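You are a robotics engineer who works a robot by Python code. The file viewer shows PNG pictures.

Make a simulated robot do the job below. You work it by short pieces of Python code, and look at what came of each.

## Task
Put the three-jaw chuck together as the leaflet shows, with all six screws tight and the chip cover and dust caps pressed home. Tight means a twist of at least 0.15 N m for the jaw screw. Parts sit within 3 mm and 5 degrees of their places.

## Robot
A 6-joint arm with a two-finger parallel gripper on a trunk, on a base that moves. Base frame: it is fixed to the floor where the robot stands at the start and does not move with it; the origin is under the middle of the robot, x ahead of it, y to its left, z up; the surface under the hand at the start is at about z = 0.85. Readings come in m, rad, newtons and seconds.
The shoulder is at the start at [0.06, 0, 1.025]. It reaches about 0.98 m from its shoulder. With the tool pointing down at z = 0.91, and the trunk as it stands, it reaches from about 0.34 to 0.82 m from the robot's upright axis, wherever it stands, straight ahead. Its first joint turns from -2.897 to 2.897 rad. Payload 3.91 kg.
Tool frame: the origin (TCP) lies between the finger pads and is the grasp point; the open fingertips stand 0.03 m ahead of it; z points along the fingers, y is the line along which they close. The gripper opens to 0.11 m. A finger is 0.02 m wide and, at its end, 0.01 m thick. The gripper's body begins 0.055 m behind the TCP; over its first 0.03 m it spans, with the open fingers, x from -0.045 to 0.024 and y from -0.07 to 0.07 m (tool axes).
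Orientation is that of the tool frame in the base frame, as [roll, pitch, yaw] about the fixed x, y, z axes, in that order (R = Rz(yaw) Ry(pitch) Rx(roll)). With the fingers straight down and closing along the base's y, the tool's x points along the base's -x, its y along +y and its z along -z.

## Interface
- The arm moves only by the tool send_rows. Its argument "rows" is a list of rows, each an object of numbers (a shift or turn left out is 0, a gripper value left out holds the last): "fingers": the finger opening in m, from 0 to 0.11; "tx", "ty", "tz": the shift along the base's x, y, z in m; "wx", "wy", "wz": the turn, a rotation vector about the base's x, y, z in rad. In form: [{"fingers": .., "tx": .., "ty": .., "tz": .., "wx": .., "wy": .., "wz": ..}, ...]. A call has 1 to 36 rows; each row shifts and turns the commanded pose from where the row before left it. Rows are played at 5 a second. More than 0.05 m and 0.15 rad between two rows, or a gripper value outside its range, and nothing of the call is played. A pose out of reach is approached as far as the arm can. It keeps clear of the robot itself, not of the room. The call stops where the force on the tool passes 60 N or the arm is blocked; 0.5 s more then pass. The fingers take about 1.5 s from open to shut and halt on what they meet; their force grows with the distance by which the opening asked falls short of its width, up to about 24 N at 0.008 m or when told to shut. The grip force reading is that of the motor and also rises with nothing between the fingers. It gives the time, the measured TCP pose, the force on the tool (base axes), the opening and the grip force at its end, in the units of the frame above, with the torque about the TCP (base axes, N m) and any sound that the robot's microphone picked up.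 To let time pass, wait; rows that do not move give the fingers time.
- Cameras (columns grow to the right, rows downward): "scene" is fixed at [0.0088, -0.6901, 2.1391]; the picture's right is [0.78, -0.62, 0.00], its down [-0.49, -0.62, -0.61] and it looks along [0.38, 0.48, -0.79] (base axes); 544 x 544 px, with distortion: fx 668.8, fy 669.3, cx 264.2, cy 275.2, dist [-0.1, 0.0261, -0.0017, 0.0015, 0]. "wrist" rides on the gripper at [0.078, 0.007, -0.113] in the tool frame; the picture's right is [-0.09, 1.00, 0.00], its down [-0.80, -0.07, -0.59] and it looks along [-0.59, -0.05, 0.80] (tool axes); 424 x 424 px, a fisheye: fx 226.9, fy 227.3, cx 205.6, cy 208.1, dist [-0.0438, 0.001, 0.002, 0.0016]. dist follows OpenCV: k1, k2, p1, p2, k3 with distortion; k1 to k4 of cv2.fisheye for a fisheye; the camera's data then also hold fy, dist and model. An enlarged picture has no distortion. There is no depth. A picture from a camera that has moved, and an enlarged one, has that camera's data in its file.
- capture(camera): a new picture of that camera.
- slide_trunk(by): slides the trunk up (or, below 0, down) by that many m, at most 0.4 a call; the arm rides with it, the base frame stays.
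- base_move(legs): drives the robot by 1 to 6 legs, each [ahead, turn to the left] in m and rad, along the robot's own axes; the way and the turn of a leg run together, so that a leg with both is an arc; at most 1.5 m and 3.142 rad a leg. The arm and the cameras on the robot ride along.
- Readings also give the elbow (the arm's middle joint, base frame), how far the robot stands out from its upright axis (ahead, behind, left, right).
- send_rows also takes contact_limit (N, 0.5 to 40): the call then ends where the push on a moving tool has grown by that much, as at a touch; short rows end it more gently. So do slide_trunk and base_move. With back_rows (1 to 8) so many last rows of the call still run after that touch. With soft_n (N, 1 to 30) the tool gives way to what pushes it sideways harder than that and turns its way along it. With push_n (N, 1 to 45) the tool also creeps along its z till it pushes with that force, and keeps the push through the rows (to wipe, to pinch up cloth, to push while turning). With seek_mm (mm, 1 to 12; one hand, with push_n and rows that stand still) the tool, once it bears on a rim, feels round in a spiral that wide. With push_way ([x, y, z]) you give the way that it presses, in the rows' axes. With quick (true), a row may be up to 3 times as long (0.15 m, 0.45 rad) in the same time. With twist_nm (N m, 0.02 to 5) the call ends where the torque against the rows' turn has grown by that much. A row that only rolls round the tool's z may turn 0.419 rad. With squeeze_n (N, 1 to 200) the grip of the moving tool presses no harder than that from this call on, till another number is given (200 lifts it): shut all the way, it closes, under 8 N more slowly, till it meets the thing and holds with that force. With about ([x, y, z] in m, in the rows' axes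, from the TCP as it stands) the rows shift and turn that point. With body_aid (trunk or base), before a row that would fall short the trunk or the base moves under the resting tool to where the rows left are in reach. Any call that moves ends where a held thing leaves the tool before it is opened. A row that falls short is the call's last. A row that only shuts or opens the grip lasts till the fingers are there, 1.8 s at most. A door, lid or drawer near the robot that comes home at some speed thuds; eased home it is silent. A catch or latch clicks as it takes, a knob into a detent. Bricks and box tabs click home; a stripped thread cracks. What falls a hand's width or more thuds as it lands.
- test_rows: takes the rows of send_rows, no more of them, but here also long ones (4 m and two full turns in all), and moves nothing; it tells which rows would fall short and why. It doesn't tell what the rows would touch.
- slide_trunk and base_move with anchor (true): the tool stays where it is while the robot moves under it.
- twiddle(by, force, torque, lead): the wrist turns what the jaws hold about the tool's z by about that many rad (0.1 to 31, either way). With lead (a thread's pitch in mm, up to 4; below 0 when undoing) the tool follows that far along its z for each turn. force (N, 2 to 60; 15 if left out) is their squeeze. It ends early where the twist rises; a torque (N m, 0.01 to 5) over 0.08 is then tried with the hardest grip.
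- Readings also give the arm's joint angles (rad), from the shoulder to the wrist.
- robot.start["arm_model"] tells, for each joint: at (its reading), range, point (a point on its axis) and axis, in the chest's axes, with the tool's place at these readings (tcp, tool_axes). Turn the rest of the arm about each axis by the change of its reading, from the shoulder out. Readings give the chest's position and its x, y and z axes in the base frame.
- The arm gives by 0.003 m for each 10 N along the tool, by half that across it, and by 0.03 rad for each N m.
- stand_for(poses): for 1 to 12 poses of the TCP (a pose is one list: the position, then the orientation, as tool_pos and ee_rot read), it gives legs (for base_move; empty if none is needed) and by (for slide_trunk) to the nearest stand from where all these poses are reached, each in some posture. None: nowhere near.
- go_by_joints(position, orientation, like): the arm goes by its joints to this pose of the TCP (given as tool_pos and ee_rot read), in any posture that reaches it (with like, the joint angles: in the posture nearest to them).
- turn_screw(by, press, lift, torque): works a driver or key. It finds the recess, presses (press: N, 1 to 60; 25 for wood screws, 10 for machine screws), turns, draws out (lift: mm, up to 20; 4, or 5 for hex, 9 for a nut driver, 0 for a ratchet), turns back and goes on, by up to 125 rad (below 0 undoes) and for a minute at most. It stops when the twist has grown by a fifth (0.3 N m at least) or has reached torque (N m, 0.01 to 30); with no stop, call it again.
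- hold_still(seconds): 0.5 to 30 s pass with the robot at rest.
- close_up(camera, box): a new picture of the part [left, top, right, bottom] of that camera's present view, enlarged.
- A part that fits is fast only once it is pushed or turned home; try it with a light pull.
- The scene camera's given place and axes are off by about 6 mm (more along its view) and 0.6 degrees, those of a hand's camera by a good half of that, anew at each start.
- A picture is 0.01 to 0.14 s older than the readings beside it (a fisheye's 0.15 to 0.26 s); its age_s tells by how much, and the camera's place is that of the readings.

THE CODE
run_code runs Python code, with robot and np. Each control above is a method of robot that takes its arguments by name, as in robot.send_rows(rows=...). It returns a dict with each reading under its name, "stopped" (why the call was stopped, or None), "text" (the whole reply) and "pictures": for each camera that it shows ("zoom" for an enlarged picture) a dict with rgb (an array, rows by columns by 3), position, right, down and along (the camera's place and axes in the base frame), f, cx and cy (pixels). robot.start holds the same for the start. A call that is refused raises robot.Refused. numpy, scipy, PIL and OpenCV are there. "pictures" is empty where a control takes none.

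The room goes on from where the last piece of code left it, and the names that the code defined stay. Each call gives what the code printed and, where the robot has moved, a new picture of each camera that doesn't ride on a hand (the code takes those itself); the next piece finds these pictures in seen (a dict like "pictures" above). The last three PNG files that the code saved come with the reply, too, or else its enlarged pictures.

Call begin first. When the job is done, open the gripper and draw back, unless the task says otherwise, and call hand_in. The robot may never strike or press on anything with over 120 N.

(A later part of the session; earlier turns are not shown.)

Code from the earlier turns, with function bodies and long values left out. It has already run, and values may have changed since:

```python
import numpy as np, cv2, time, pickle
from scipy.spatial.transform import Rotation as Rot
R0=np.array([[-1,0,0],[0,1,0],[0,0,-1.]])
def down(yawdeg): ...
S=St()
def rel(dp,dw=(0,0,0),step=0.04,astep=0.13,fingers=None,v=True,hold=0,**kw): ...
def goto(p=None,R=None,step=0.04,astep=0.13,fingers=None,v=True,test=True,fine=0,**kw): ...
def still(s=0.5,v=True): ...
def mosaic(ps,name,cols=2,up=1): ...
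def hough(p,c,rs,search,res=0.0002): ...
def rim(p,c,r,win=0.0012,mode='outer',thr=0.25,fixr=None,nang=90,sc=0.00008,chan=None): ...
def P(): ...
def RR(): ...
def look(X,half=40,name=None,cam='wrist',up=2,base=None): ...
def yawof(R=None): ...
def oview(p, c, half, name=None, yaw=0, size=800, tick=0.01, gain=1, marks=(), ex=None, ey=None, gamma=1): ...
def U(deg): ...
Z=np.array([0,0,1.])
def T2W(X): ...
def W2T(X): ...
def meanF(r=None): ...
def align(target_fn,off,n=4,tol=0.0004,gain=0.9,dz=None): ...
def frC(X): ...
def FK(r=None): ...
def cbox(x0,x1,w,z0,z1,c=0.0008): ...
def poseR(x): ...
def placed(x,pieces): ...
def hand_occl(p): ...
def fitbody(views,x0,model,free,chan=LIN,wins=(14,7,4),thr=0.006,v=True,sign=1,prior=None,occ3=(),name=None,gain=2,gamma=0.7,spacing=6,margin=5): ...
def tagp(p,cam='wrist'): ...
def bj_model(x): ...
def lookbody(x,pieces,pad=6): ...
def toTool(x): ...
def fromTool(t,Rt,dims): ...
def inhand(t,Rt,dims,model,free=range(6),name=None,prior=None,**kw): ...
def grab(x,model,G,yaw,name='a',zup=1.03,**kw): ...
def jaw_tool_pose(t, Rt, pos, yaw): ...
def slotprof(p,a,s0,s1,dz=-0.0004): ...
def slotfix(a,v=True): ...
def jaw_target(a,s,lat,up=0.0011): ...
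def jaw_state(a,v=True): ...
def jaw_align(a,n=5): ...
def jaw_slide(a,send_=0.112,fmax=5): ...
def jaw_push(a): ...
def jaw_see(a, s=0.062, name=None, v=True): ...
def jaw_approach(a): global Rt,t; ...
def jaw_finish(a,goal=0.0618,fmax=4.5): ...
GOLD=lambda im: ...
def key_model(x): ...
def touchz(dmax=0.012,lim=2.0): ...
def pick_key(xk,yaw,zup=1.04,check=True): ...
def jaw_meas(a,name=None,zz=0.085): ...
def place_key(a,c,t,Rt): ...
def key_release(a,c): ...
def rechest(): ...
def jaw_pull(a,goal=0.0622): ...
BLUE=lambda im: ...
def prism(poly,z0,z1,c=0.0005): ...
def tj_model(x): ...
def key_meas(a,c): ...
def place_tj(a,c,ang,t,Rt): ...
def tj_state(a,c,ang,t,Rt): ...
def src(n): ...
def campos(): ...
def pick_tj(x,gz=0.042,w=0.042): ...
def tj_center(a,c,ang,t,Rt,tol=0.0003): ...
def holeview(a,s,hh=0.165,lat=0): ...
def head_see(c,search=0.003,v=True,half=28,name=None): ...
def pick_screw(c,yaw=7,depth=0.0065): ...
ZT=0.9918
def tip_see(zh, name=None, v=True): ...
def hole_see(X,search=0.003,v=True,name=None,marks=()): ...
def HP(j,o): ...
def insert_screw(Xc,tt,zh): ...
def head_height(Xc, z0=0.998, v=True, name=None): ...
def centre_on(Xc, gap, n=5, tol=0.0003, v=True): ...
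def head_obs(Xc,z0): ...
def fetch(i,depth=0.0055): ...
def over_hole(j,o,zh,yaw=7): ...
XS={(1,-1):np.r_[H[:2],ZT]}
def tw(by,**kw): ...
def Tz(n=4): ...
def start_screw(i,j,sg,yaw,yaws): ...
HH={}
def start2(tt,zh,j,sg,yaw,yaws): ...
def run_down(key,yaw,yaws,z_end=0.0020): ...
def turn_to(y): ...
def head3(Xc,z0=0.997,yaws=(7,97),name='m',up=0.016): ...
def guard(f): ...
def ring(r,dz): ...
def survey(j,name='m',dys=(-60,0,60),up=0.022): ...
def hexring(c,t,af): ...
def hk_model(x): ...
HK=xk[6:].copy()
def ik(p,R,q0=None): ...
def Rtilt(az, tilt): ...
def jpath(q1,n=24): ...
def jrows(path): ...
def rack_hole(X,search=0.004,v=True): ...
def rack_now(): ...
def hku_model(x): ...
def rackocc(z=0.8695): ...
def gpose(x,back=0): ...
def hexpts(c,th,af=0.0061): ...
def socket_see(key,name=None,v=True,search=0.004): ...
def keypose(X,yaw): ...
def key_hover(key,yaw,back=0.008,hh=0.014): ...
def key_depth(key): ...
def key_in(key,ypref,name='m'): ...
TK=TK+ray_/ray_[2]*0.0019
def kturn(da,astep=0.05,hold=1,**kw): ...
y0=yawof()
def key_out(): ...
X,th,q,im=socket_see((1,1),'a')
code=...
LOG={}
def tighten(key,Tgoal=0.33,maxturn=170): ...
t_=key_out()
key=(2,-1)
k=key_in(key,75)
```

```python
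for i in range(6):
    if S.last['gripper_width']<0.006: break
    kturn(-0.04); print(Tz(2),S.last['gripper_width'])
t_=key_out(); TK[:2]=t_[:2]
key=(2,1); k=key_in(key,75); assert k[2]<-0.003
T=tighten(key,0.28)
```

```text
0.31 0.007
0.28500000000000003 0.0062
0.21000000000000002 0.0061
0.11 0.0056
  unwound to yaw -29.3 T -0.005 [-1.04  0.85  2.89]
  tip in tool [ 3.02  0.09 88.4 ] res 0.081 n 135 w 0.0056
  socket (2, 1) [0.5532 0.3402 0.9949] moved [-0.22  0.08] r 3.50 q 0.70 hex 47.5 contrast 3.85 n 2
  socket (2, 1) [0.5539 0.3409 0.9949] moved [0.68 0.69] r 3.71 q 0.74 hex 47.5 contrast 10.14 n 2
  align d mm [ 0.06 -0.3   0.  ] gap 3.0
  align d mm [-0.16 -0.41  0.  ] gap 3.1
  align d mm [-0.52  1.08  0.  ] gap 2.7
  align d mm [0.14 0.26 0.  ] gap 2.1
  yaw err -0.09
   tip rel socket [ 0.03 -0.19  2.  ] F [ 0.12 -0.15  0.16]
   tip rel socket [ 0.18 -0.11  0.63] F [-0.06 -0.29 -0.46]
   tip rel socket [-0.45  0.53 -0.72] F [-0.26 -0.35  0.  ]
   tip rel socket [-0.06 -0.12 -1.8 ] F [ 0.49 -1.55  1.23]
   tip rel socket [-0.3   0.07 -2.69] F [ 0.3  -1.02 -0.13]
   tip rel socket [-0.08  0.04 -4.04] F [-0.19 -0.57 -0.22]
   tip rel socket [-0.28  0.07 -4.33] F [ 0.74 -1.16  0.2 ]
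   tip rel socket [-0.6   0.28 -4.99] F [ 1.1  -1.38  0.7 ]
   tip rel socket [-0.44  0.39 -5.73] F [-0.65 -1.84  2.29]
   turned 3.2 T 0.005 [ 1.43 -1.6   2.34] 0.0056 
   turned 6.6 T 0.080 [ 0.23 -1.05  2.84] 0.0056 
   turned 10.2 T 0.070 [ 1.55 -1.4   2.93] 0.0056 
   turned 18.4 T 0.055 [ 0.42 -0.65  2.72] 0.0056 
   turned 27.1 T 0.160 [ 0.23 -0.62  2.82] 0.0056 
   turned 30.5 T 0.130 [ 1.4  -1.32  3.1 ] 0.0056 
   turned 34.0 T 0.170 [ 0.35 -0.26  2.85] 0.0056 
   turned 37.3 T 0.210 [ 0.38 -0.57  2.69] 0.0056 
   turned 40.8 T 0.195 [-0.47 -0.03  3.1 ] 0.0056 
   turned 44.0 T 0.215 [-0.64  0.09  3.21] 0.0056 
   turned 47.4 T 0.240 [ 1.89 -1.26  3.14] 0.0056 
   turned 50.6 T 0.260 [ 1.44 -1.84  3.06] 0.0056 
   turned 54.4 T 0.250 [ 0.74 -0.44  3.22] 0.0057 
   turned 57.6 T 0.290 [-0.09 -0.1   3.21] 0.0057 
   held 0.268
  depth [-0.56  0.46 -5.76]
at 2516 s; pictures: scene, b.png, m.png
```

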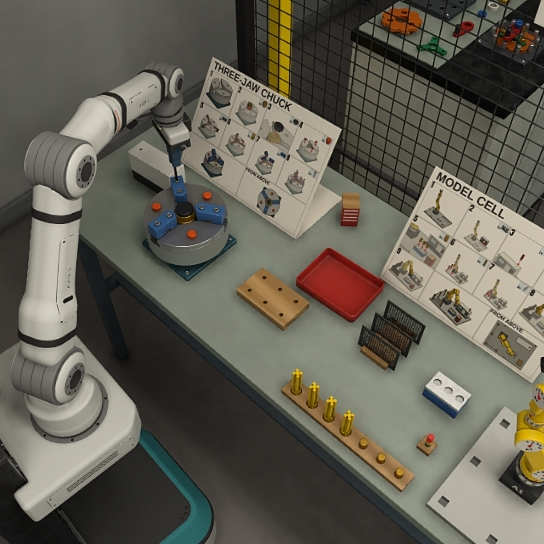

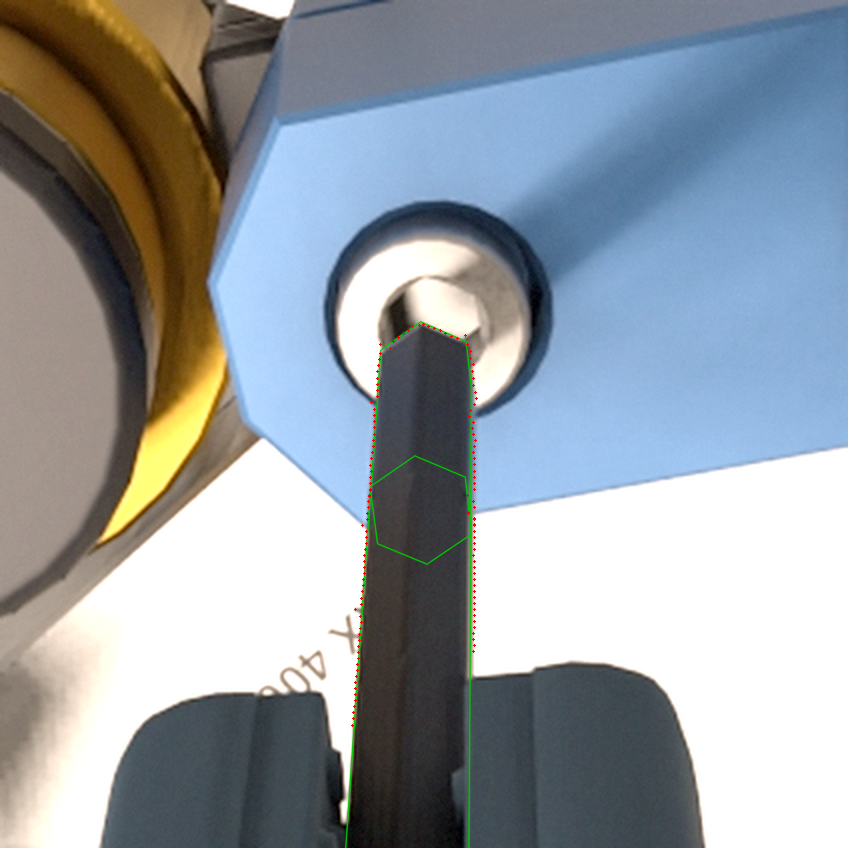

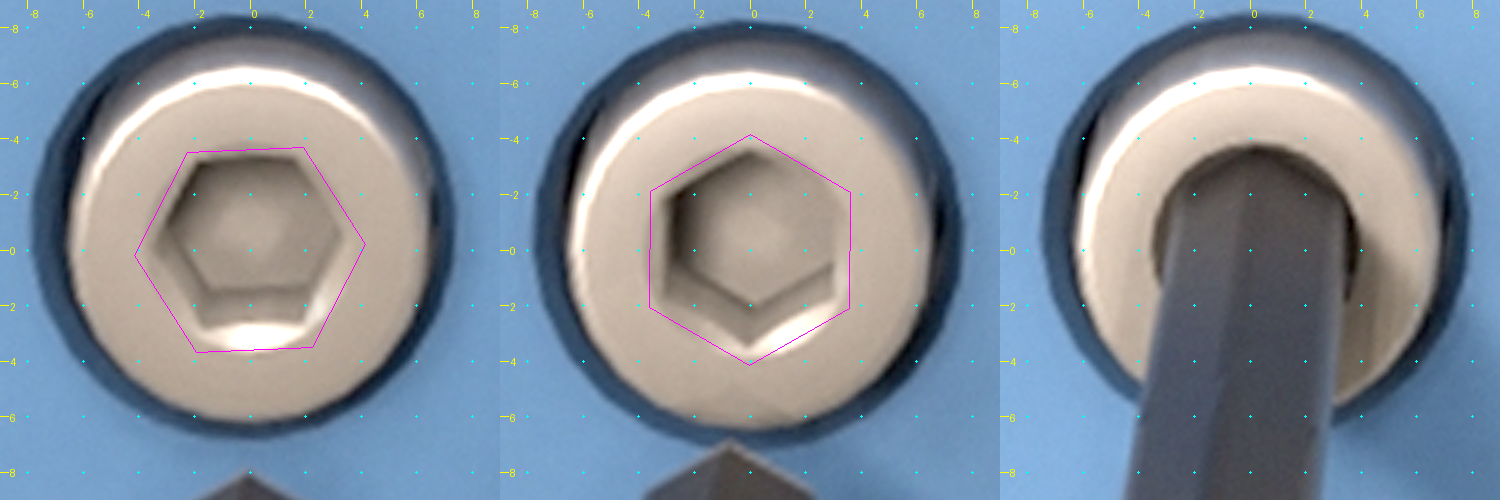

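```python
kturn(0.1); print(Tz(4),S.last['gripper_width'])
t_=key_out(); TK[:2]=t_[:2]
goto(np.r_[P()[:2],1.105],None,v=False); turn_to(100)
key=(0,1); k=key_in(key,160); assert k[2]<-0.003
T=tighten(key,0.29,maxturn=260)
```

```text
0.305 0.0062
  unwound to yaw -9.9 T 0.040 [-0.41 -0.71  3.47]
  tip in tool [ 2.16 -0.14 88.4 ] res 0.033 n 131 w 0.0056
  socket (0, 1) [0.4407 0.2551 0.9949] moved [ 0.29 -0.38] r 3.75 q 0.80 hex 4.5 contrast 6.21 n 2
  socket (0, 1) [0.4413 0.2558 0.9949] moved [0.66 0.69] r 3.72 q 0.84 hex 4.5 contrast 11.18 n 2
  align d mm [0.78 0.54 0.  ] gap 5.7
  align d mm [ 0.26 -0.04  0.  ] gap 5.4
  yaw err 0.34
   tip rel socket [-0.21  0.08  5.2 ] F [ 0.17 -0.03 -0.34]
   tip rel socket [-0.58 -0.51  3.33] F [ 0.03 -0.06 -0.1 ]
   tip rel socket [-0.16  0.48  0.52] F [ 0.15 -0.12 -0.09]
   tip rel socket [-0.65 -0.77  0.97] F [ 0.01 -0.04 -0.07]
   tip rel socket [-0.49 -0.65 -0.06] F [ 0.11 -0.06  0.07]
   tip rel socket [ 0.27  0.67 -2.52] F [-0.13 -0.32  0.1 ]
   tip rel socket [ 0.28  0.18 -0.5 ] F [-0.11 -0.18  2.64]
Traceback (most recent call last):
  File "code181", line 4, in <module>
    key=(0,1); k=key_in(key,160); assert k[2]<-0.003
                                         ^^^^^^^^^^^
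AssertionError
at 2545 s; pictures: scene, b.png, m.png
```

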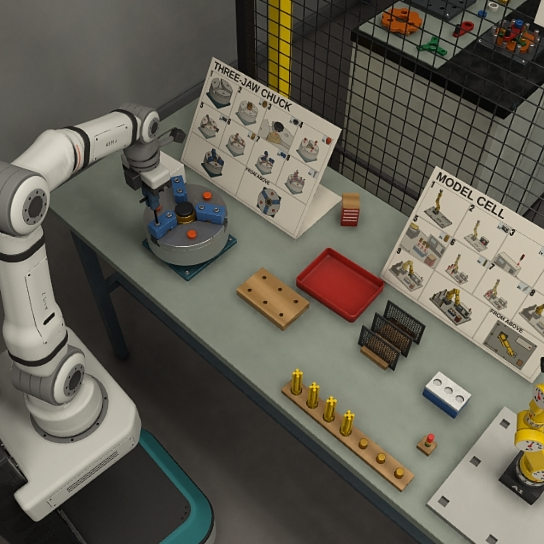

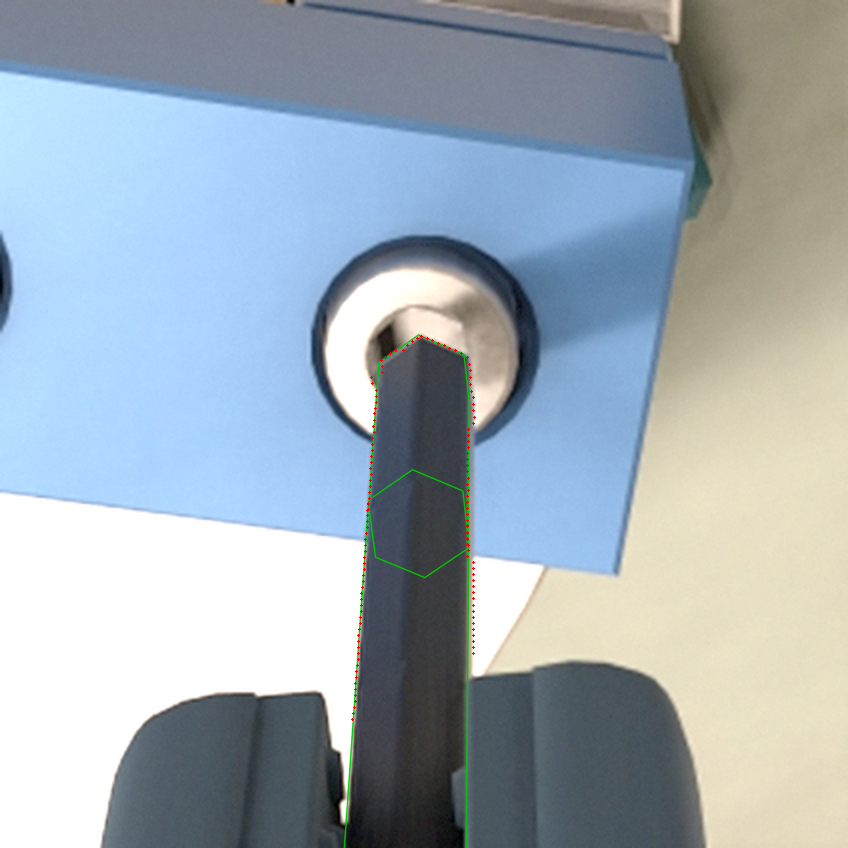

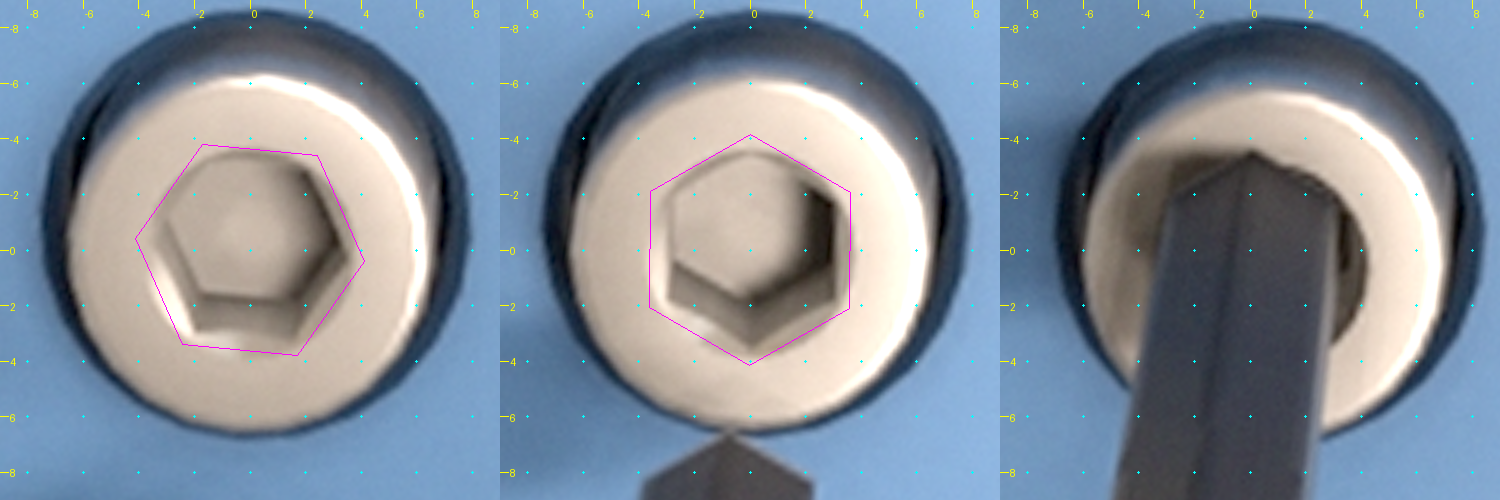

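```python
code='''
def cb_see(X,search=0.003):
    X=np.r_[X[:2],ZT]; p=look(X,28); b=hough(p,X,[0.0078],search,res=0.0001)
    cc,r,q=rim(p,b[1],0.0078,win=0.0005,mode='max'); return cc,r,q,p
def key_in(key,ypref,name='m'):
    key_hover(key,ypref)
    X,th,q,i1=socket_see(key); assert q>0.5
    XS[key]=np.r_[X[:2],ZT]
    yaw=th+0.4+60*round((ypref-th)/60)
    key_hover(key,yaw,hh=0.012)
    X,th2,q,i2=socket_see(key); assert q>0.5
    XS[key]=np.r_[X[:2],ZT]; yaw=th2+0.4+60*round((yaw-th2)/60)
    # the socket and the counterbore in one picture
    cb,r,q,p=cb_see(frC(X)); Xs=np.r_[cb[:2],ZT+HH[key]]
    b=hough(p,Xs,[0.0037],0.002,res=0.0001); cs,r2,q2=rim(p,b[1],0.0037,win=0.0004,mode='max')
    dl=cs-cb; print('  socket - counterbore',(dl*1000).round(2),'r %.2f %.2f q %.2f %.2f'%(r*1000,r2*1000,q,q2))
    S.cb=cb
    def tg():
        c_,r,q,p=cb_see(S.cb); assert q>0.35,q
        return c_+dl
    d=cs-T2W(TK)+Z*0.003
    rel(d,Rot.from_matrix(down(yaw)@RR().T).as_rotvec(),step=0.004,contact_limit=3,hold=2,v=False)
    d,gap=align(tg,TK,tol=0.0003,n=4)
    k=T2W(TK)-tg()
    for i in range(14):
        corr=-k*0.5; corr[2]=0
        if k[2]<-0.0015 or np.linalg.norm(corr)<0.0001: corr*=0
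        r=rel(corr+np.array([0,0,-0.0011]),v=False,hold=3); F=meanF(r)
        k=T2W(TK)-tg(); print('   tip rel socket',(k*1000).round(2),'F',F)
        if F[2]>1.5:
            if k[2]<-0.003 or i>10: break
            rel([0,0,0.0022],v=False,hold=2); k=T2W(TK)-tg()
    p=look(T2W(TK),28); i3=oview(p,tg(),0.009,None,yaw=yawof()+180,gain=1.8,gamma=0.7,tick=0.002,size=500)
    mosaic([i1,i2,i3],name,cols=3)
    return k
'''
exec(code); open('lib10.py','a').write(code)
rel([0,0,0.006],v=False)
HH[(0,1)]=0.0034
k=key_in(key,184); assert k[2]<-0.003
T=tighten(key,0.29,maxturn=280)
```

```text
socket (0, 1) [0.4408 0.2553 0.9952] moved [-0.54 -0.48] r 3.76 q 0.86 hex 4.5 contrast 10.18 n 2
  socket (0, 1) [0.4406 0.2551 0.9952] moved [-0.13 -0.21] r 3.76 q 0.88 hex 4.5 contrast 9.78 n 2
  socket - counterbore [0.01 0.02 3.4 ] r 7.78 3.76 q 0.83 0.84
  align d mm [1.2  1.52 0.  ] gap 1.6
  align d mm [ 0.26 -0.06  0.  ] gap 1.2
   tip rel socket [-0.15  0.02  1.16] F [ 0.39  0.07 -0.69]
   tip rel socket [0.21 0.08 1.18] F [-0.23  0.01 -0.07]
   tip rel socket [-0.36 -0.64 -0.56] F [-0.39 -0.01 -0.41]
   tip rel socket [ 0.15  0.27 -1.82] F [-0.32  0.01 -0.1 ]
   tip rel socket [ 0.01  0.24 -3.4 ] F [-0.12  0.31 -0.15]
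   tip rel socket [-0.11  0.26 -5.3 ] F [-0.53 -0.19 -0.18]
   tip rel socket [-0.2   0.21 -5.95] F [-0.21  0.14  0.7 ]
   tip rel socket [-0.18  0.21 -5.9 ] F [-0.63 -0.05  2.68]
   turned 3.5 T 0.020 [-0.11 -0.28  2.96] 0.0056 
   turned 6.7 T 0.005 [-0.59 -0.34  2.83] 0.0056 
   turned 10.5 T 0.010 [-1.1  -1.49  2.66] 0.0056 
   turned 19.0 T -0.010 [-1.47 -1.16  3.26] 0.0056 
   turned 27.6 T 0.025 [-0.3   0.07  2.56] 0.0056 
   turned 36.3 T 0.030 [-0.15  0.    0.35] 0.0056 
   turned 44.8 T 0.035 [-0.53 -0.08  0.21] 0.0056 
   turned 53.0 T 0.015 [-0.97 -1.74  0.35] 0.0056 
   turned 61.8 T -0.015 [ 0.34 -0.11  0.44] 0.0056 
   turned 70.6 T -0.005 [ 0.18 -0.42  0.7 ] 0.0056 
   turned 79.2 T -0.005 [ 0.15 -0.92  2.95] 0.0056 
   turned 87.6 T 0.000 [-0.36 -0.09  3.06] 0.0056 
   turned 95.9 T 0.015 [ 0.16 -0.03  0.41] 0.0056 
   turned 104.8 T 0.025 [-0.91 -1.44  0.35] 0.0056 
   turned 113.4 T 0.025 [-0.17 -0.16  0.13] 0.0056 
   turned 121.8 T 0.015 [-1.   -1.08  2.99] 0.0056 
   turned 130.3 T 0.055 [ 0.11 -2.61  3.19] 0.0056 
   turned 139.2 T 0.100 [-0.8  -1.87  3.25] 0.0056 
   turned 147.8 T 0.085 [ 0.05 -0.12  3.  ] 0.0056 
   turned 156.1 T 0.165 [ 0.09 -0.54  2.97] 0.0056 
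   turned 159.6 T 0.155 [ 0.31 -0.29  3.31] 0.0056 
   turned 162.7 T 0.195 [ 0.1  -2.83  2.99] 0.0056 
   turned 166.2 T 0.205 [-0.05 -1.37  2.82] 0.0056 
   turned 169.8 T 0.205 [ 0.17 -0.97  2.96] 0.0056 
   turned 173.3 T 0.180 [-1.53 -2.2   3.39] 0.0055 
   turned 176.9 T 0.180 [ 0.41 -0.79  2.86] 0.0055 
   turned 180.1 T 0.255 [-1.25 -2.29  3.47] 0.0055 
   turned 183.3 T 0.275 [-0.03 -0.93  3.09] 0.0056 
   turned 187.0 T 0.275 [ 1.78 -2.12  2.98] 0.0056 
   turned 190.6 T 0.235 [ 0.07 -3.04  3.29] 0.0059 
   turned 193.7 T 0.310 [ 1.42 -1.47  2.78] 0.0059 
   held 0.295
  depth [ 0.12  0.16 -6.33]
at 2618 s; pictures: scene, m.png
```

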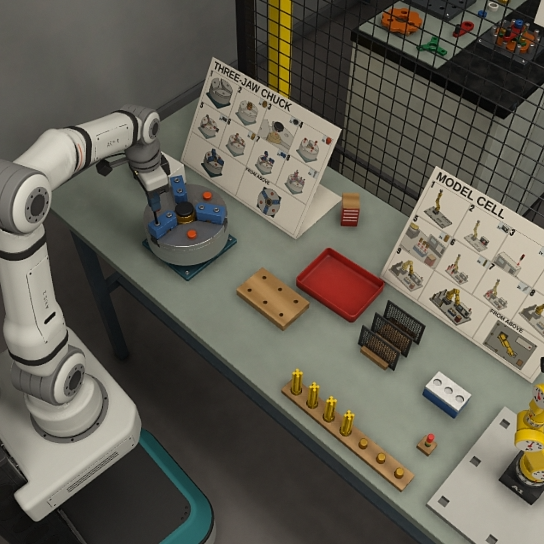

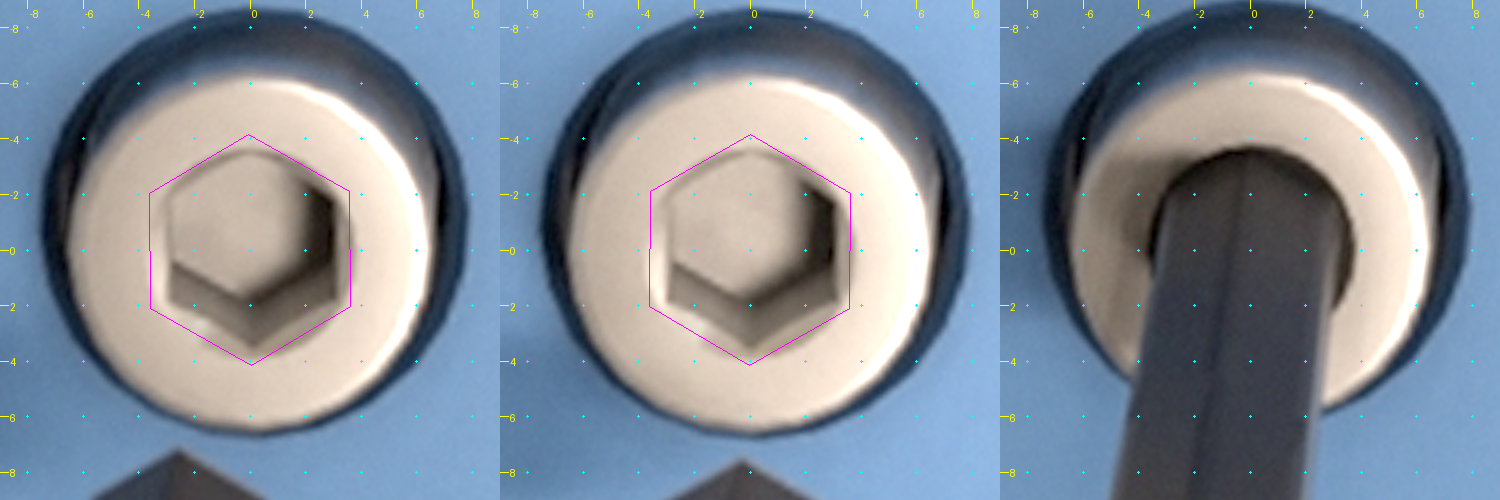

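```python
t_=key_out(); TK[:2]=t_[:2]; HH[(0,1)]=0.0028
key=(0,-1); HH[key]=0.0032
k=key_in(key,160); assert k[2]<-0.003
T=tighten(key,0.29,maxturn=260)
```

```text
unwound to yaw -2.9 T -0.020 [ 0.29 -0.24  0.56]
  tip in tool [ 2.42 -0.12 88.4 ] res 0.022 n 131 w 0.0055
  socket (0, -1) [0.4774 0.2595 0.995 ] moved [ 1.15 -0.1 ] r 3.74 q 0.81 hex 21.0 contrast 6.96 n 3
  socket (0, -1) [0.4767 0.2595 0.995 ] moved [-0.67 -0.04] r 3.55 q 0.63 hex 22.0 contrast 4.33 n 3
  socket - counterbore [-0.15  0.28  3.2 ] r 7.73 3.76 q 0.90 0.79
  align d mm [0.36 0.66 0.  ] gap 2.6
  align d mm [0.15 0.54 0.  ] gap 2.6
  align d mm [-0.57 -0.29  0.  ] gap 2.4
  align d mm [-0.18  0.22  0.  ] gap 2.4
   tip rel socket [ 0.17 -0.2   2.37] F [ 0.22  0.24 -0.29]
   tip rel socket [-0.22 -0.83  0.59] F [-0.33 -0.19  0.  ]
   tip rel socket [-0.   -0.87  0.61] F [0.13 0.03 0.07]
   tip rel socket [-0.01  0.65 -0.78] F [ 0.08 -0.26 -0.33]
   tip rel socket [ 0.05  0.01 -1.68] F [ 0.68 -0.08  0.25]
   tip rel socket [-0.29  0.1  -3.8 ] F [1.3  1.18 0.01]
   tip rel socket [-0.16  0.01 -4.92] F [ 0.49  0.43 -0.42]
   tip rel socket [-0.19  0.14 -5.97] F [ 0.19 -0.06  1.22]
   tip rel socket [-0.15  0.14 -5.92] F [-0.07  0.15  3.  ]
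   turned 3.1 T -0.010 [0.25 0.1  3.1 ] 0.0055 
   turned 6.7 T 0.025 [-0.12  0.32  2.89] 0.0055 
   turned 10.2 T -0.015 [ 0.21 -0.45  3.08] 0.0055 
   turned 18.9 T -0.005 [ 0.2  -0.78  0.76] 0.0055 
   turned 27.5 T -0.020 [0.27 0.09 2.69] 0.0055 
   turned 36.1 T 0.015 [ 0.23 -0.26  0.68] 0.0055 
   turned 44.5 T -0.010 [0.61 0.84 0.41] 0.0055 
   turned 53.2 T 0.025 [1.3  1.62 3.05] 0.0055 
   turned 61.8 T 0.010 [0.32 0.6  2.82] 0.0055 
   turned 70.4 T 0.015 [0.36 0.26 3.04] 0.0055 
   turned 78.9 T 0.005 [-0.15  0.01  0.55] 0.0055 
   turned 87.7 T 0.020 [ 0.06 -0.06  2.9 ] 0.0055 
   turned 96.1 T 0.020 [-0.15 -0.09  0.17] 0.0055 
   turned 104.5 T 0.000 [-0.12 -0.2   2.62] 0.0055 
   turned 113.2 T 0.005 [-0.12 -0.45  2.36] 0.0055 
   turned 121.9 T 0.025 [1.5  1.19 0.92] 0.0055 
   turned 130.5 T 0.040 [0.16 0.36 3.04] 0.0055 
   turned 138.8 T 0.010 [-0.2  -0.74  0.43] 0.0055 
   turned 147.5 T 0.070 [-0.51 -0.08  2.89] 0.0055 
   turned 155.9 T 0.065 [ 1.68 -1.38  0.53] 0.0055 
   turned 164.7 T 0.095 [ 0.58 -0.25  3.38] 0.0055 
   turned 173.0 T 0.125 [ 1.41 -1.86  0.65] 0.0055 
   turned 181.4 T 0.135 [ 0.38 -0.28  2.67] 0.0055 
   turned 185.0 T 0.145 [-0.79 -2.11  3.06] 0.0055 
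   turned 188.4 T 0.180 [ 1.89 -1.65  0.83] 0.0055 
   turned 191.8 T 0.215 [ 1.61 -1.49  3.2 ] 0.0055 
   turned 195.3 T 0.225 [ 0.06 -1.63  0.28] 0.0055 
   turned 198.6 T 0.230 [ 0.   -0.22  0.67] 0.006 
   turned 202.6 T 0.225 [ 0.01 -0.53  0.69] 0.006 
   turned 205.9 T 0.210 [ 0.59 -0.19  3.5 ] 0.0061 
   turned 209.1 T 0.240 [0.22 0.06 2.63] 0.0061 
   turned 212.6 T 0.295 [-0.86 -1.73  0.73] 0.0061 
   held 0.283
  depth [-0.86  0.3  -5.75]
at 2707 s; pictures: scene, b.png, m.png
```

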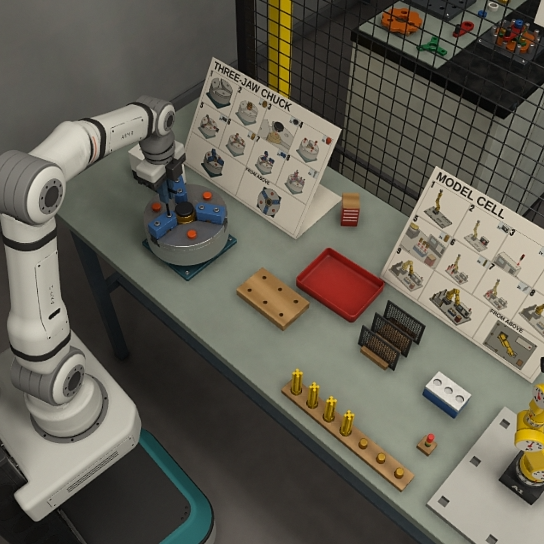

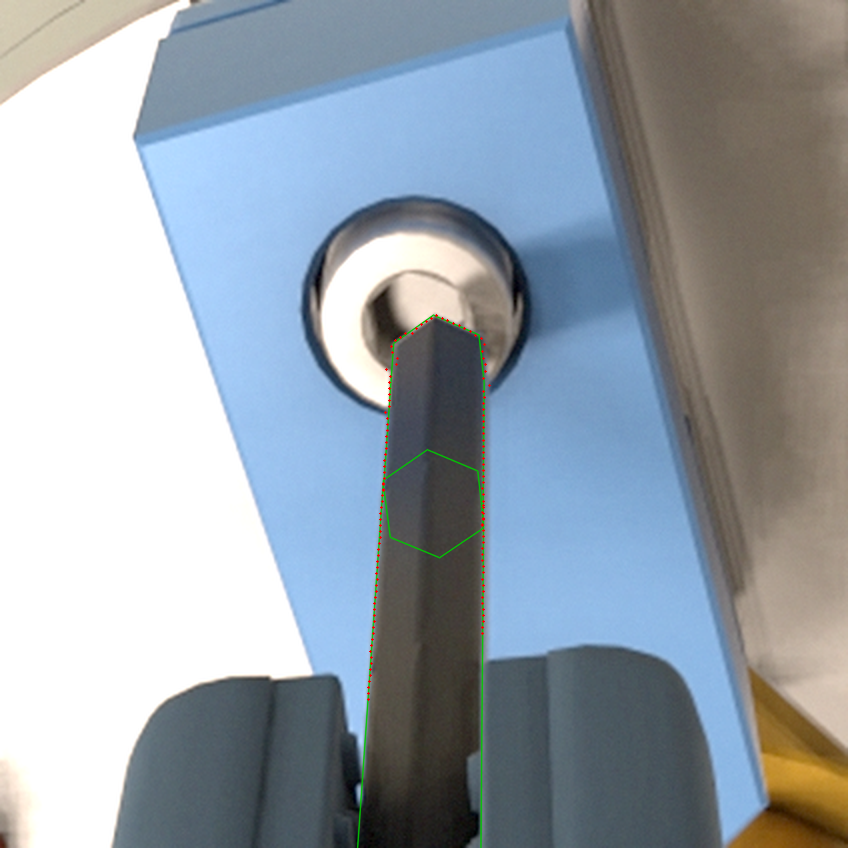

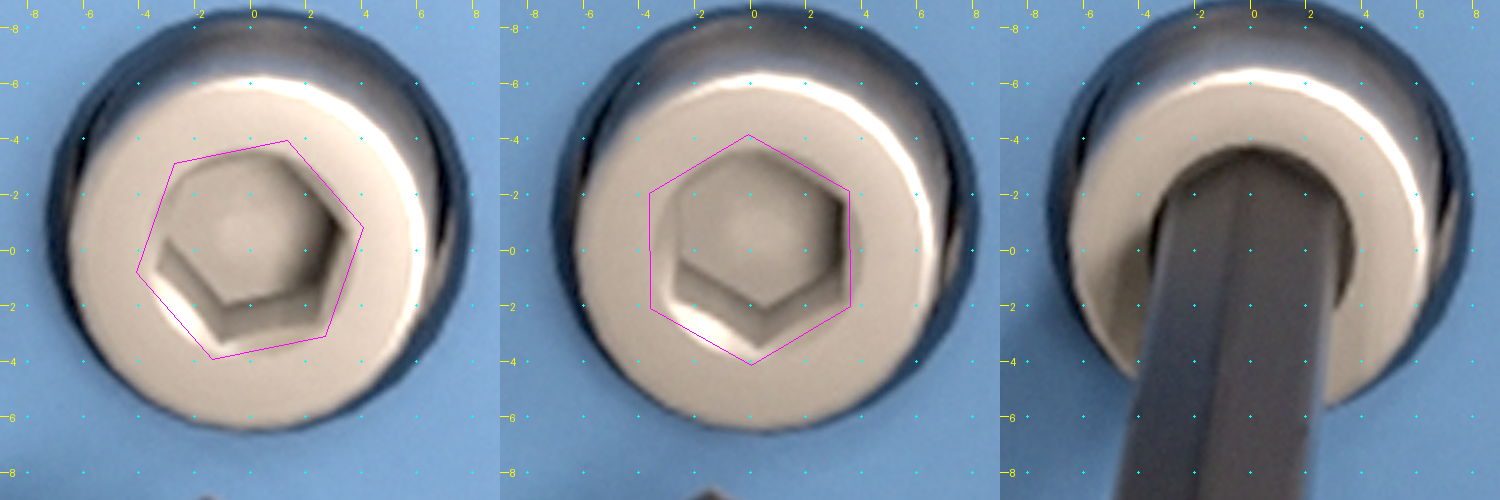

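```python
kturn(0.07); print(Tz(4),S.last['gripper_width'])
t_=key_out(); TK[:2]=t_[:2]; HH[(0,-1)]=0.0028
code='''
def recheck(key,ypref):
    goto(np.r_[P()[:2],1.102],None,v=False); turn_to(ypref)
    k=key_in(key,ypref); assert k[2]<-0.003
    y=yawof(); out=[]
    for i in range(16):
        kturn(0.05); T=Tz(2); out.append((round((y-yawof()+180)%360-180,1),round(T,3)))
        if S.last['gripper_width']>0.0066: break
        if T>0.285 and Tz(3)>0.27: break
    print(key,out,'held %.3f'%Tz(4),S.last['gripper_width'])
    t_=key_out(); TK[:2]=t_[:2]
'''
exec(code); open('lib10.py','a').write(code)
recheck((0,1),150)
recheck((2,-1),75)
recheck((1,1),20)
```

```text
0.23000000000000004 0.0061
  unwound to yaw -68.1 T 0.005 [-0.57  0.89  0.77]
  tip in tool [ 5.35  0.55 88.4 ] res 0.031 n 148 w 0.0057
  socket (0, 1) [0.4405 0.2552 0.9946] moved [-0.18  0.03] r 3.77 q 0.79 hex 0.5 contrast 7.36 n 3
  socket (0, 1) [0.4406 0.2552 0.9946] moved [0.19 0.04] r 3.54 q 0.81 hex 1.5 contrast 4.36 n 3
  socket - counterbore [0.09 0.17 2.8 ] r 7.79 3.59 q 0.91 0.78
  align d mm [-1.23  0.37  0.  ] gap 2.2
  align d mm [-0.46 -0.25  0.  ] gap 3.4
  align d mm [ 0.82 -0.36  0.  ] gap 2.5
  align d mm [0.01 0.24 0.  ] gap 2.3
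   tip rel socket [0.65 0.52 2.33] F [-0.24 -0.12  0.11]
   tip rel socket [ 1.08 -0.61  0.33] F [-0.01  0.06 -0.34]
   tip rel socket [ 0.39  0.05 -1.05] F [-0.1   0.3   0.04]
   tip rel socket [ 0.16 -0.38 -0.77] F [0.42 0.32 2.72]
   tip rel socket [-0.63  0.19 -0.5 ] F [0.08 0.17 1.14]
   tip rel socket [-0.62  0.17 -0.44] F [ 0.06 -0.26  3.55]
   tip rel socket [-0.51  0.27 -0.49] F [ 0.36 -0.1   1.41]
   tip rel socket [-0.2   0.15 -0.93] F [-0.55  0.49  2.91]
   tip rel socket [ 0.89 -0.52 -0.35] F [-0.19  0.29 -0.33]
   tip rel socket [ 0.05 -0.74 -0.44] F [ 0.42 -0.57  2.56]
   tip rel socket [-0.7   0.16 -0.55] F [-0.06 -0.1  -0.22]
   tip rel socket [-0.53  0.14 -0.44] F [-0.38  0.31  2.68]
Traceback (most recent call last):
  File "code184", line 16, in <module>
    recheck((0,1),150)
    ~~~~~~~^^^^^^^^^^^
AssertionError
at 2745 s; pictures: scene, b.png, m.png
```

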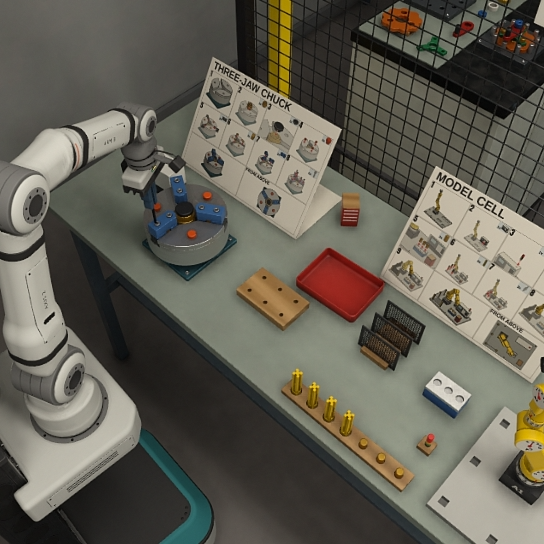

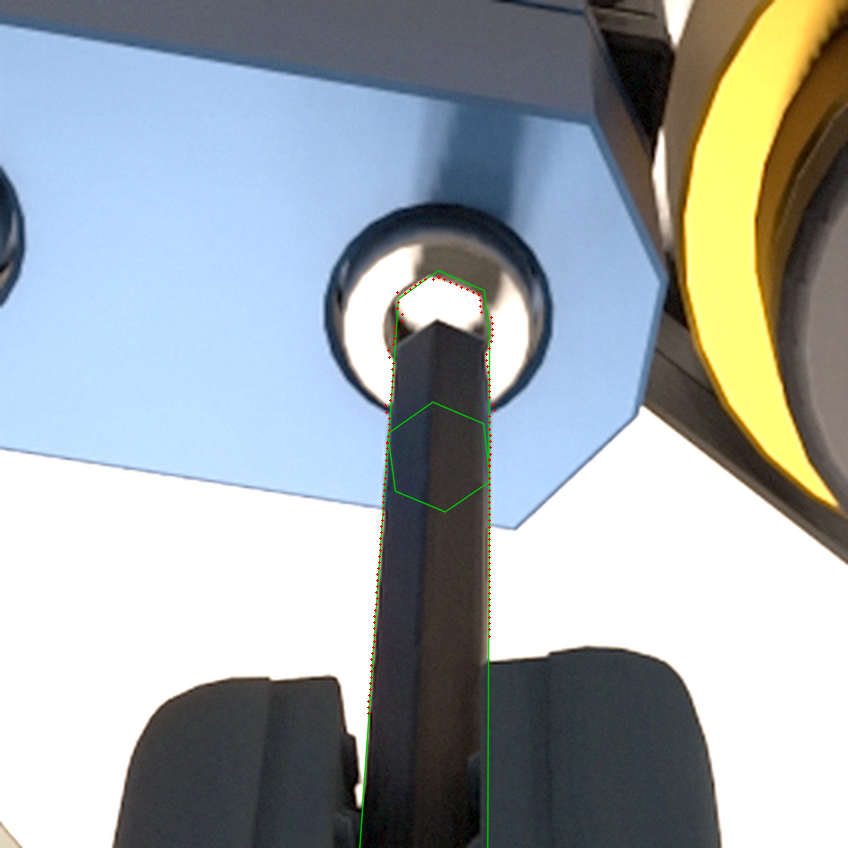

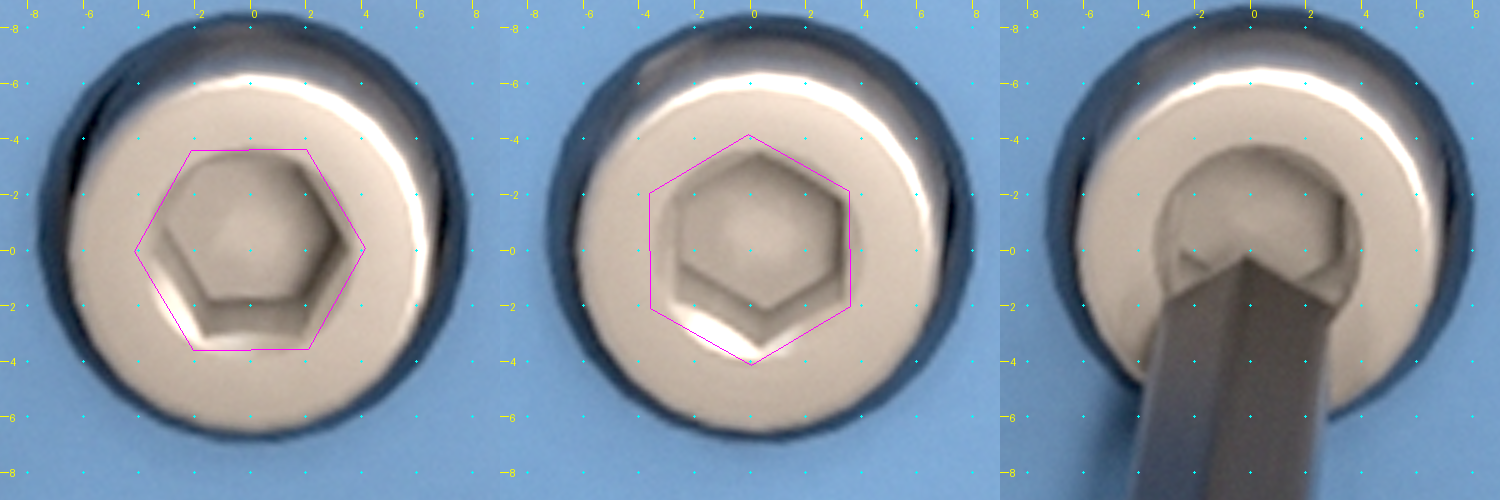

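```python
code='''
def key_tip(key):
    # over the plain middle of the jaw
    j=key[0]; mid=(XS[(j,1)]+XS[(j,-1)])/2; y=yawof()
    pp,R=keypose(np.r_[mid[:2],ZT+0.012]+U(y)*0.004,y)
    if P()[2]<pp[2]-0.002: goto(np.r_[P()[:2],pp[2]],None,v=False)
    goto(pp,R,v=False); still(v=False)
    x=fromTool(TK,R0,HK+np.array([0.002,0,0,0,0])); p=lookbody(x,[hku_model(x)[0]],pad=10)
    x=fitbody([p],x,lambda x:hku_model(x)[:2],[0,1],wins=(12,6,4),spacing=3,margin=2,sign=1,v=False,name='b')
    t_=W2T(x[:3]); print('  tip in tool',(t_*1000).round(2),'res %.3f n %d'%(S.fitres,S.fitn),'w',S.last['gripper_width'])
    assert np.linalg.norm(t_[:2]-TK[:2])<0.0015
    TK[:2]=t_[:2]
def key_out():
    for i in range(8):
        r=kturn(-0.04); T=Tz(2)
        if T<0.05: break
    kturn(-0.03); print('  unwound to yaw %.1f T %.3f'%(yawof(),Tz(2)),meanF())
    r=rel([0,0,0.012],step=0.002,contact_limit=5,v=False); assert not r['stopped']
def recheck(key,ypref):
    goto(np.r_[P()[:2],1.102],None,v=False); turn_to(ypref)
    k=key_in(key,ypref); assert k[2]<-0.003
    y=yawof(); out=[]
    for i in range(16):
        kturn(0.05); T=Tz(2); out.append((round((y-yawof()+180)%360-180,1),round(T,3)))
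        if S.last['gripper_width']>0.0066: break
        if T>0.285 and Tz(3)>0.27: break
    print(key,[(float(a_),float(b_)) for a_,b_ in out],'held %.3f'%Tz(4),S.last['gripper_width'])
    key_out(); key_tip(key)
'''
exec(code); open('lib10.py','a').write(code)
rel([0,0,0.008],v=False)
TK[:2]=[0.002,0.0]
key_tip((0,1))
recheck((0,1),170)
```

```text
tip in tool [ 2.11 -0.1  88.4 ] res 0.061 n 132 w 0.0057
  socket (0, 1) [0.4406 0.2553 0.9946] moved [-0.04  0.11] r 3.76 q 0.84 hex 59.5 contrast 11.01 n 2
  socket (0, 1) [0.4412 0.2557 0.9946] moved [0.63 0.39] r 3.74 q 0.82 hex 0.5 contrast 10.07 n 2
  socket - counterbore [-0.12 -0.02  2.8 ] r 7.75 3.75 q 0.83 0.84
  align d mm [-0.2  -0.35  0.  ] gap 3.2
  align d mm [-0.15 -0.28  0.  ] gap 3.2
  align d mm [0.11 0.57 0.  ] gap 3.7
  align d mm [ 0.16 -1.2   0.  ] gap 3.2
   tip rel socket [ 0.05 -0.4   2.39] F [ 0.02  0.11 -0.01]
   tip rel socket [0.39 0.16 0.9 ] F [-0.33  0.2  -0.53]
   tip rel socket [-0.36  0.89 -0.51] F [-0.45 -0.13 -0.48]
   tip rel socket [ 0.59  0.24 -0.65] F [ 0.27 -0.01 -0.06]
   tip rel socket [ 0.95  0.29 -0.56] F [-0.31 -0.53  2.72]
   tip rel socket [ 0.44 -0.38 -0.79] F [0.2  0.21 1.08]
   tip rel socket [ 0.46 -0.39 -0.75] F [-0.05  0.05  3.3 ]
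   tip rel socket [-0.16  0.25 -0.84] F [-0.08 -0.04 -0.37]
   tip rel socket [-0.31 -0.01 -2.48] F [0.65 1.08 0.19]
   tip rel socket [-0.38 -0.01 -2.95] F [ 0.24  0.75 -0.05]
   tip rel socket [-0.26 -0.11 -3.89] F [0.86 1.05 0.1 ]
   tip rel socket [-0.42 -0.12 -5.53] F [ 0.05  0.63 -0.28]
   tip rel socket [-0.39 -0.09 -5.58] F [-0.05  0.14  2.59]
(0, 1) [(2.5, 0.015), (5.4, 0.1), (8.0, 0.235), (11.0, 0.26), (13.9, 0.275), (16.4, 0.305), (19.5, 0.3), (22.5, 0.305), (25.0, 0.315)] held 0.300 0.0065
  unwound to yaw 163.4 T -0.005 [0.62 0.81 3.12]
  tip in tool [ 2.01 -0.13 88.4 ] res 0.031 n 130 w 0.0056
at 2801 s; pictures: scene, m.png, b.png
```

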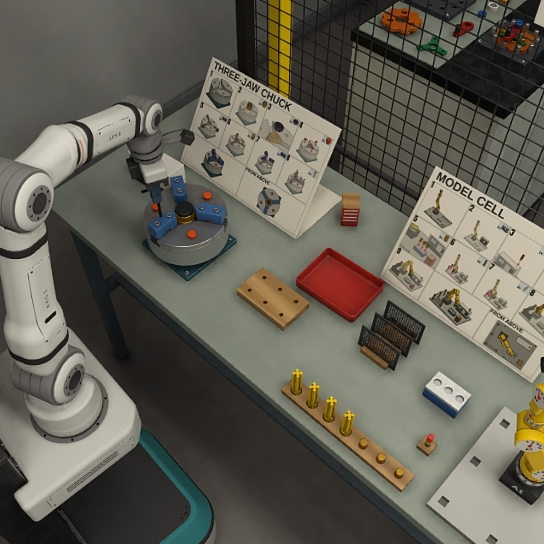

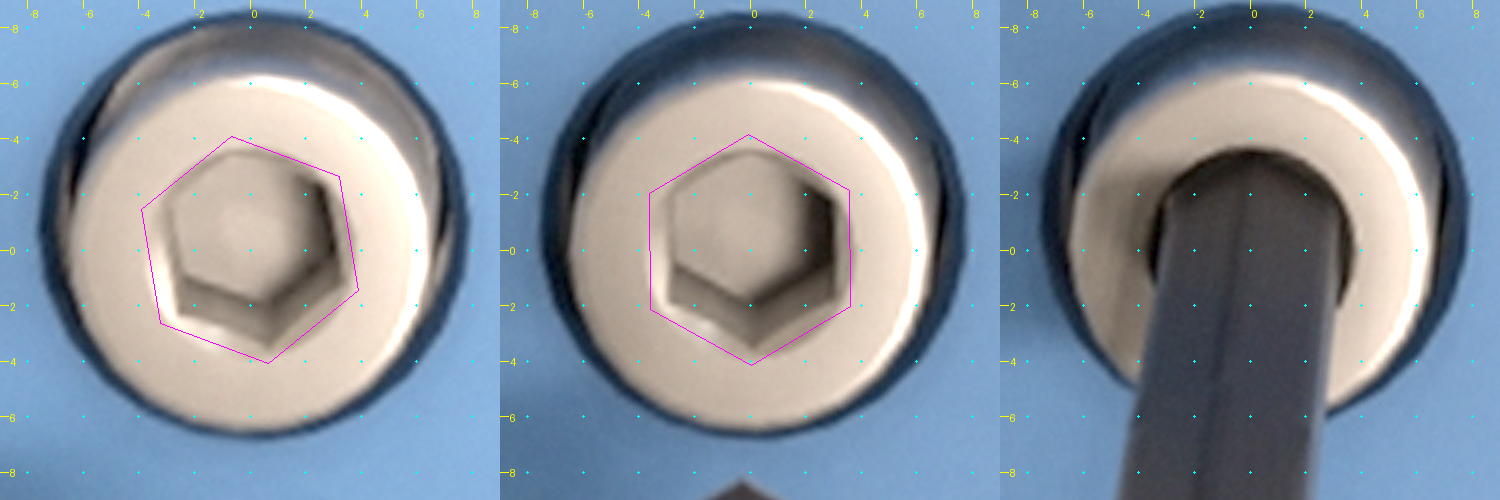

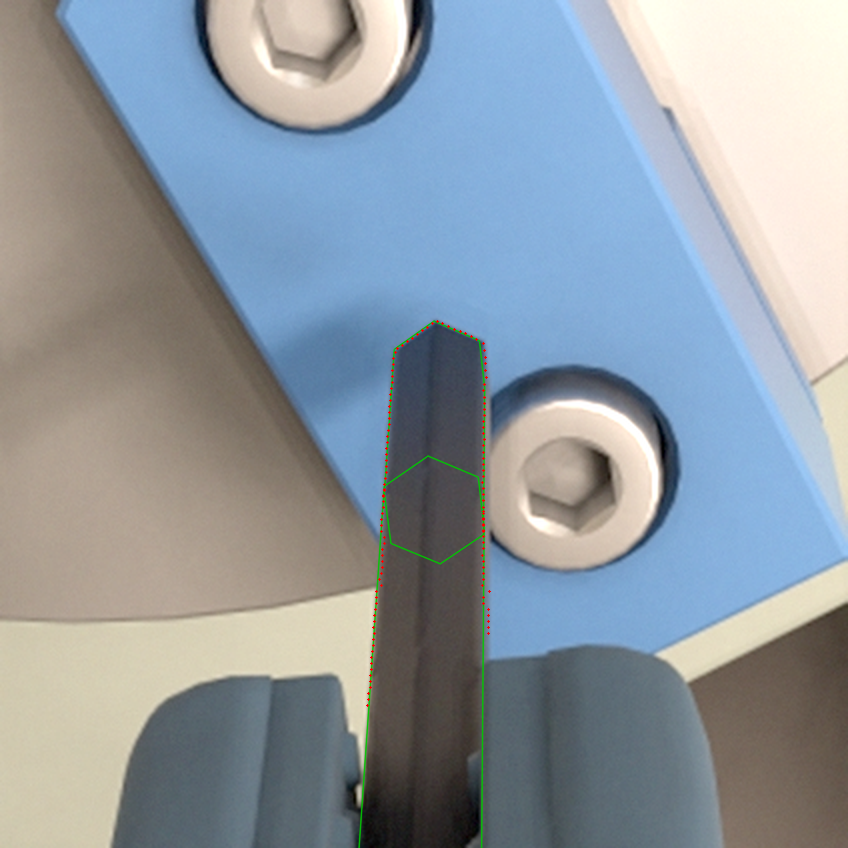

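```python
import io,contextlib
for key,yp in[((0,-1),150),((2,-1),75),((1,1),20)]:
    buf=io.StringIO()
    try:
        with contextlib.redirect_stdout(buf): recheck(key,yp)
    finally:
        L=buf.getvalue().strip().split('\n'); print('\n'.join(L[:2]+L[-4:])); print()
```

```text
socket (0, -1) [0.4765 0.2592 0.9946] moved [-0.23 -0.27] r 3.76 q 0.82 hex 53.5 contrast 6.51 n 3
  socket (0, -1) [0.4766 0.2594 0.9946] moved [0.1  0.22] r 3.74 q 0.71 hex 54.0 contrast 9.97 n 3
   tip rel socket [-0.02  0.13 -5.66] F [0.   0.14 2.09]
(0, -1) [(3.0, -0.01), (5.7, 0.09), (8.3, 0.22), (11.7, 0.265), (14.5, 0.32)] held 0.295 0.0059
  unwound to yaw 166.2 T 0.015 [ 0.04 -0.04  0.7 ]
  tip in tool [ 1.58 -0.05 88.4 ] res 0.040 n 128 w 0.0053

socket (2, -1) [0.5398 0.3079 0.995 ] moved [-0.18  0.51] r 3.57 q 0.68 hex 34.0 contrast 4.46 n 3
  socket (2, -1) [0.5399 0.3078 0.995 ] moved [ 0.11 -0.07] r 3.56 q 0.72 hex 34.0 contrast 4.60 n 3
   tip rel socket [ 0.37 -0.05 -5.62] F [-0.38 -0.13  2.53]
(2, -1) [(2.8, 0.01), (5.5, 0.08), (8.0, 0.25), (10.8, 0.31)] held 0.325 0.0064
  unwound to yaw 91.3 T -0.025 [-0.4  -0.03  3.27]
  tip in tool [ 1.58 -0.04 88.4 ] res 0.064 n 131 w 0.0056

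socket (1, 1) [0.5702 0.2024 0.9945] moved [ 0.42 -0.52] r 3.76 q 0.87 hex 22.0 contrast 5.15 n 3
  socket (1, 1) [0.5703 0.2026 0.9945] moved [0.09 0.13] r 3.77 q 0.84 hex 21.5 contrast 6.47 n 3
   tip rel socket [ 0.45 -0.13 -6.2 ] F [0.2  0.04 3.32]
(1, 1) [(2.8, 0.015), (5.6, 0.02), (8.3, 0.21), (11.1, 0.295), (14.0, 0.315), (16.9, 0.23), (19.6, 0.335)] held 0.300 0.006
  unwound to yaw 10.4 T -0.005 [-0.11 -0.05  2.95]
  tip in tool [ 1.55  0.03 88.4 ] res 0.067 n 132 w 0.0057
at 2917 s; pictures: scene, m.png, b.png
```

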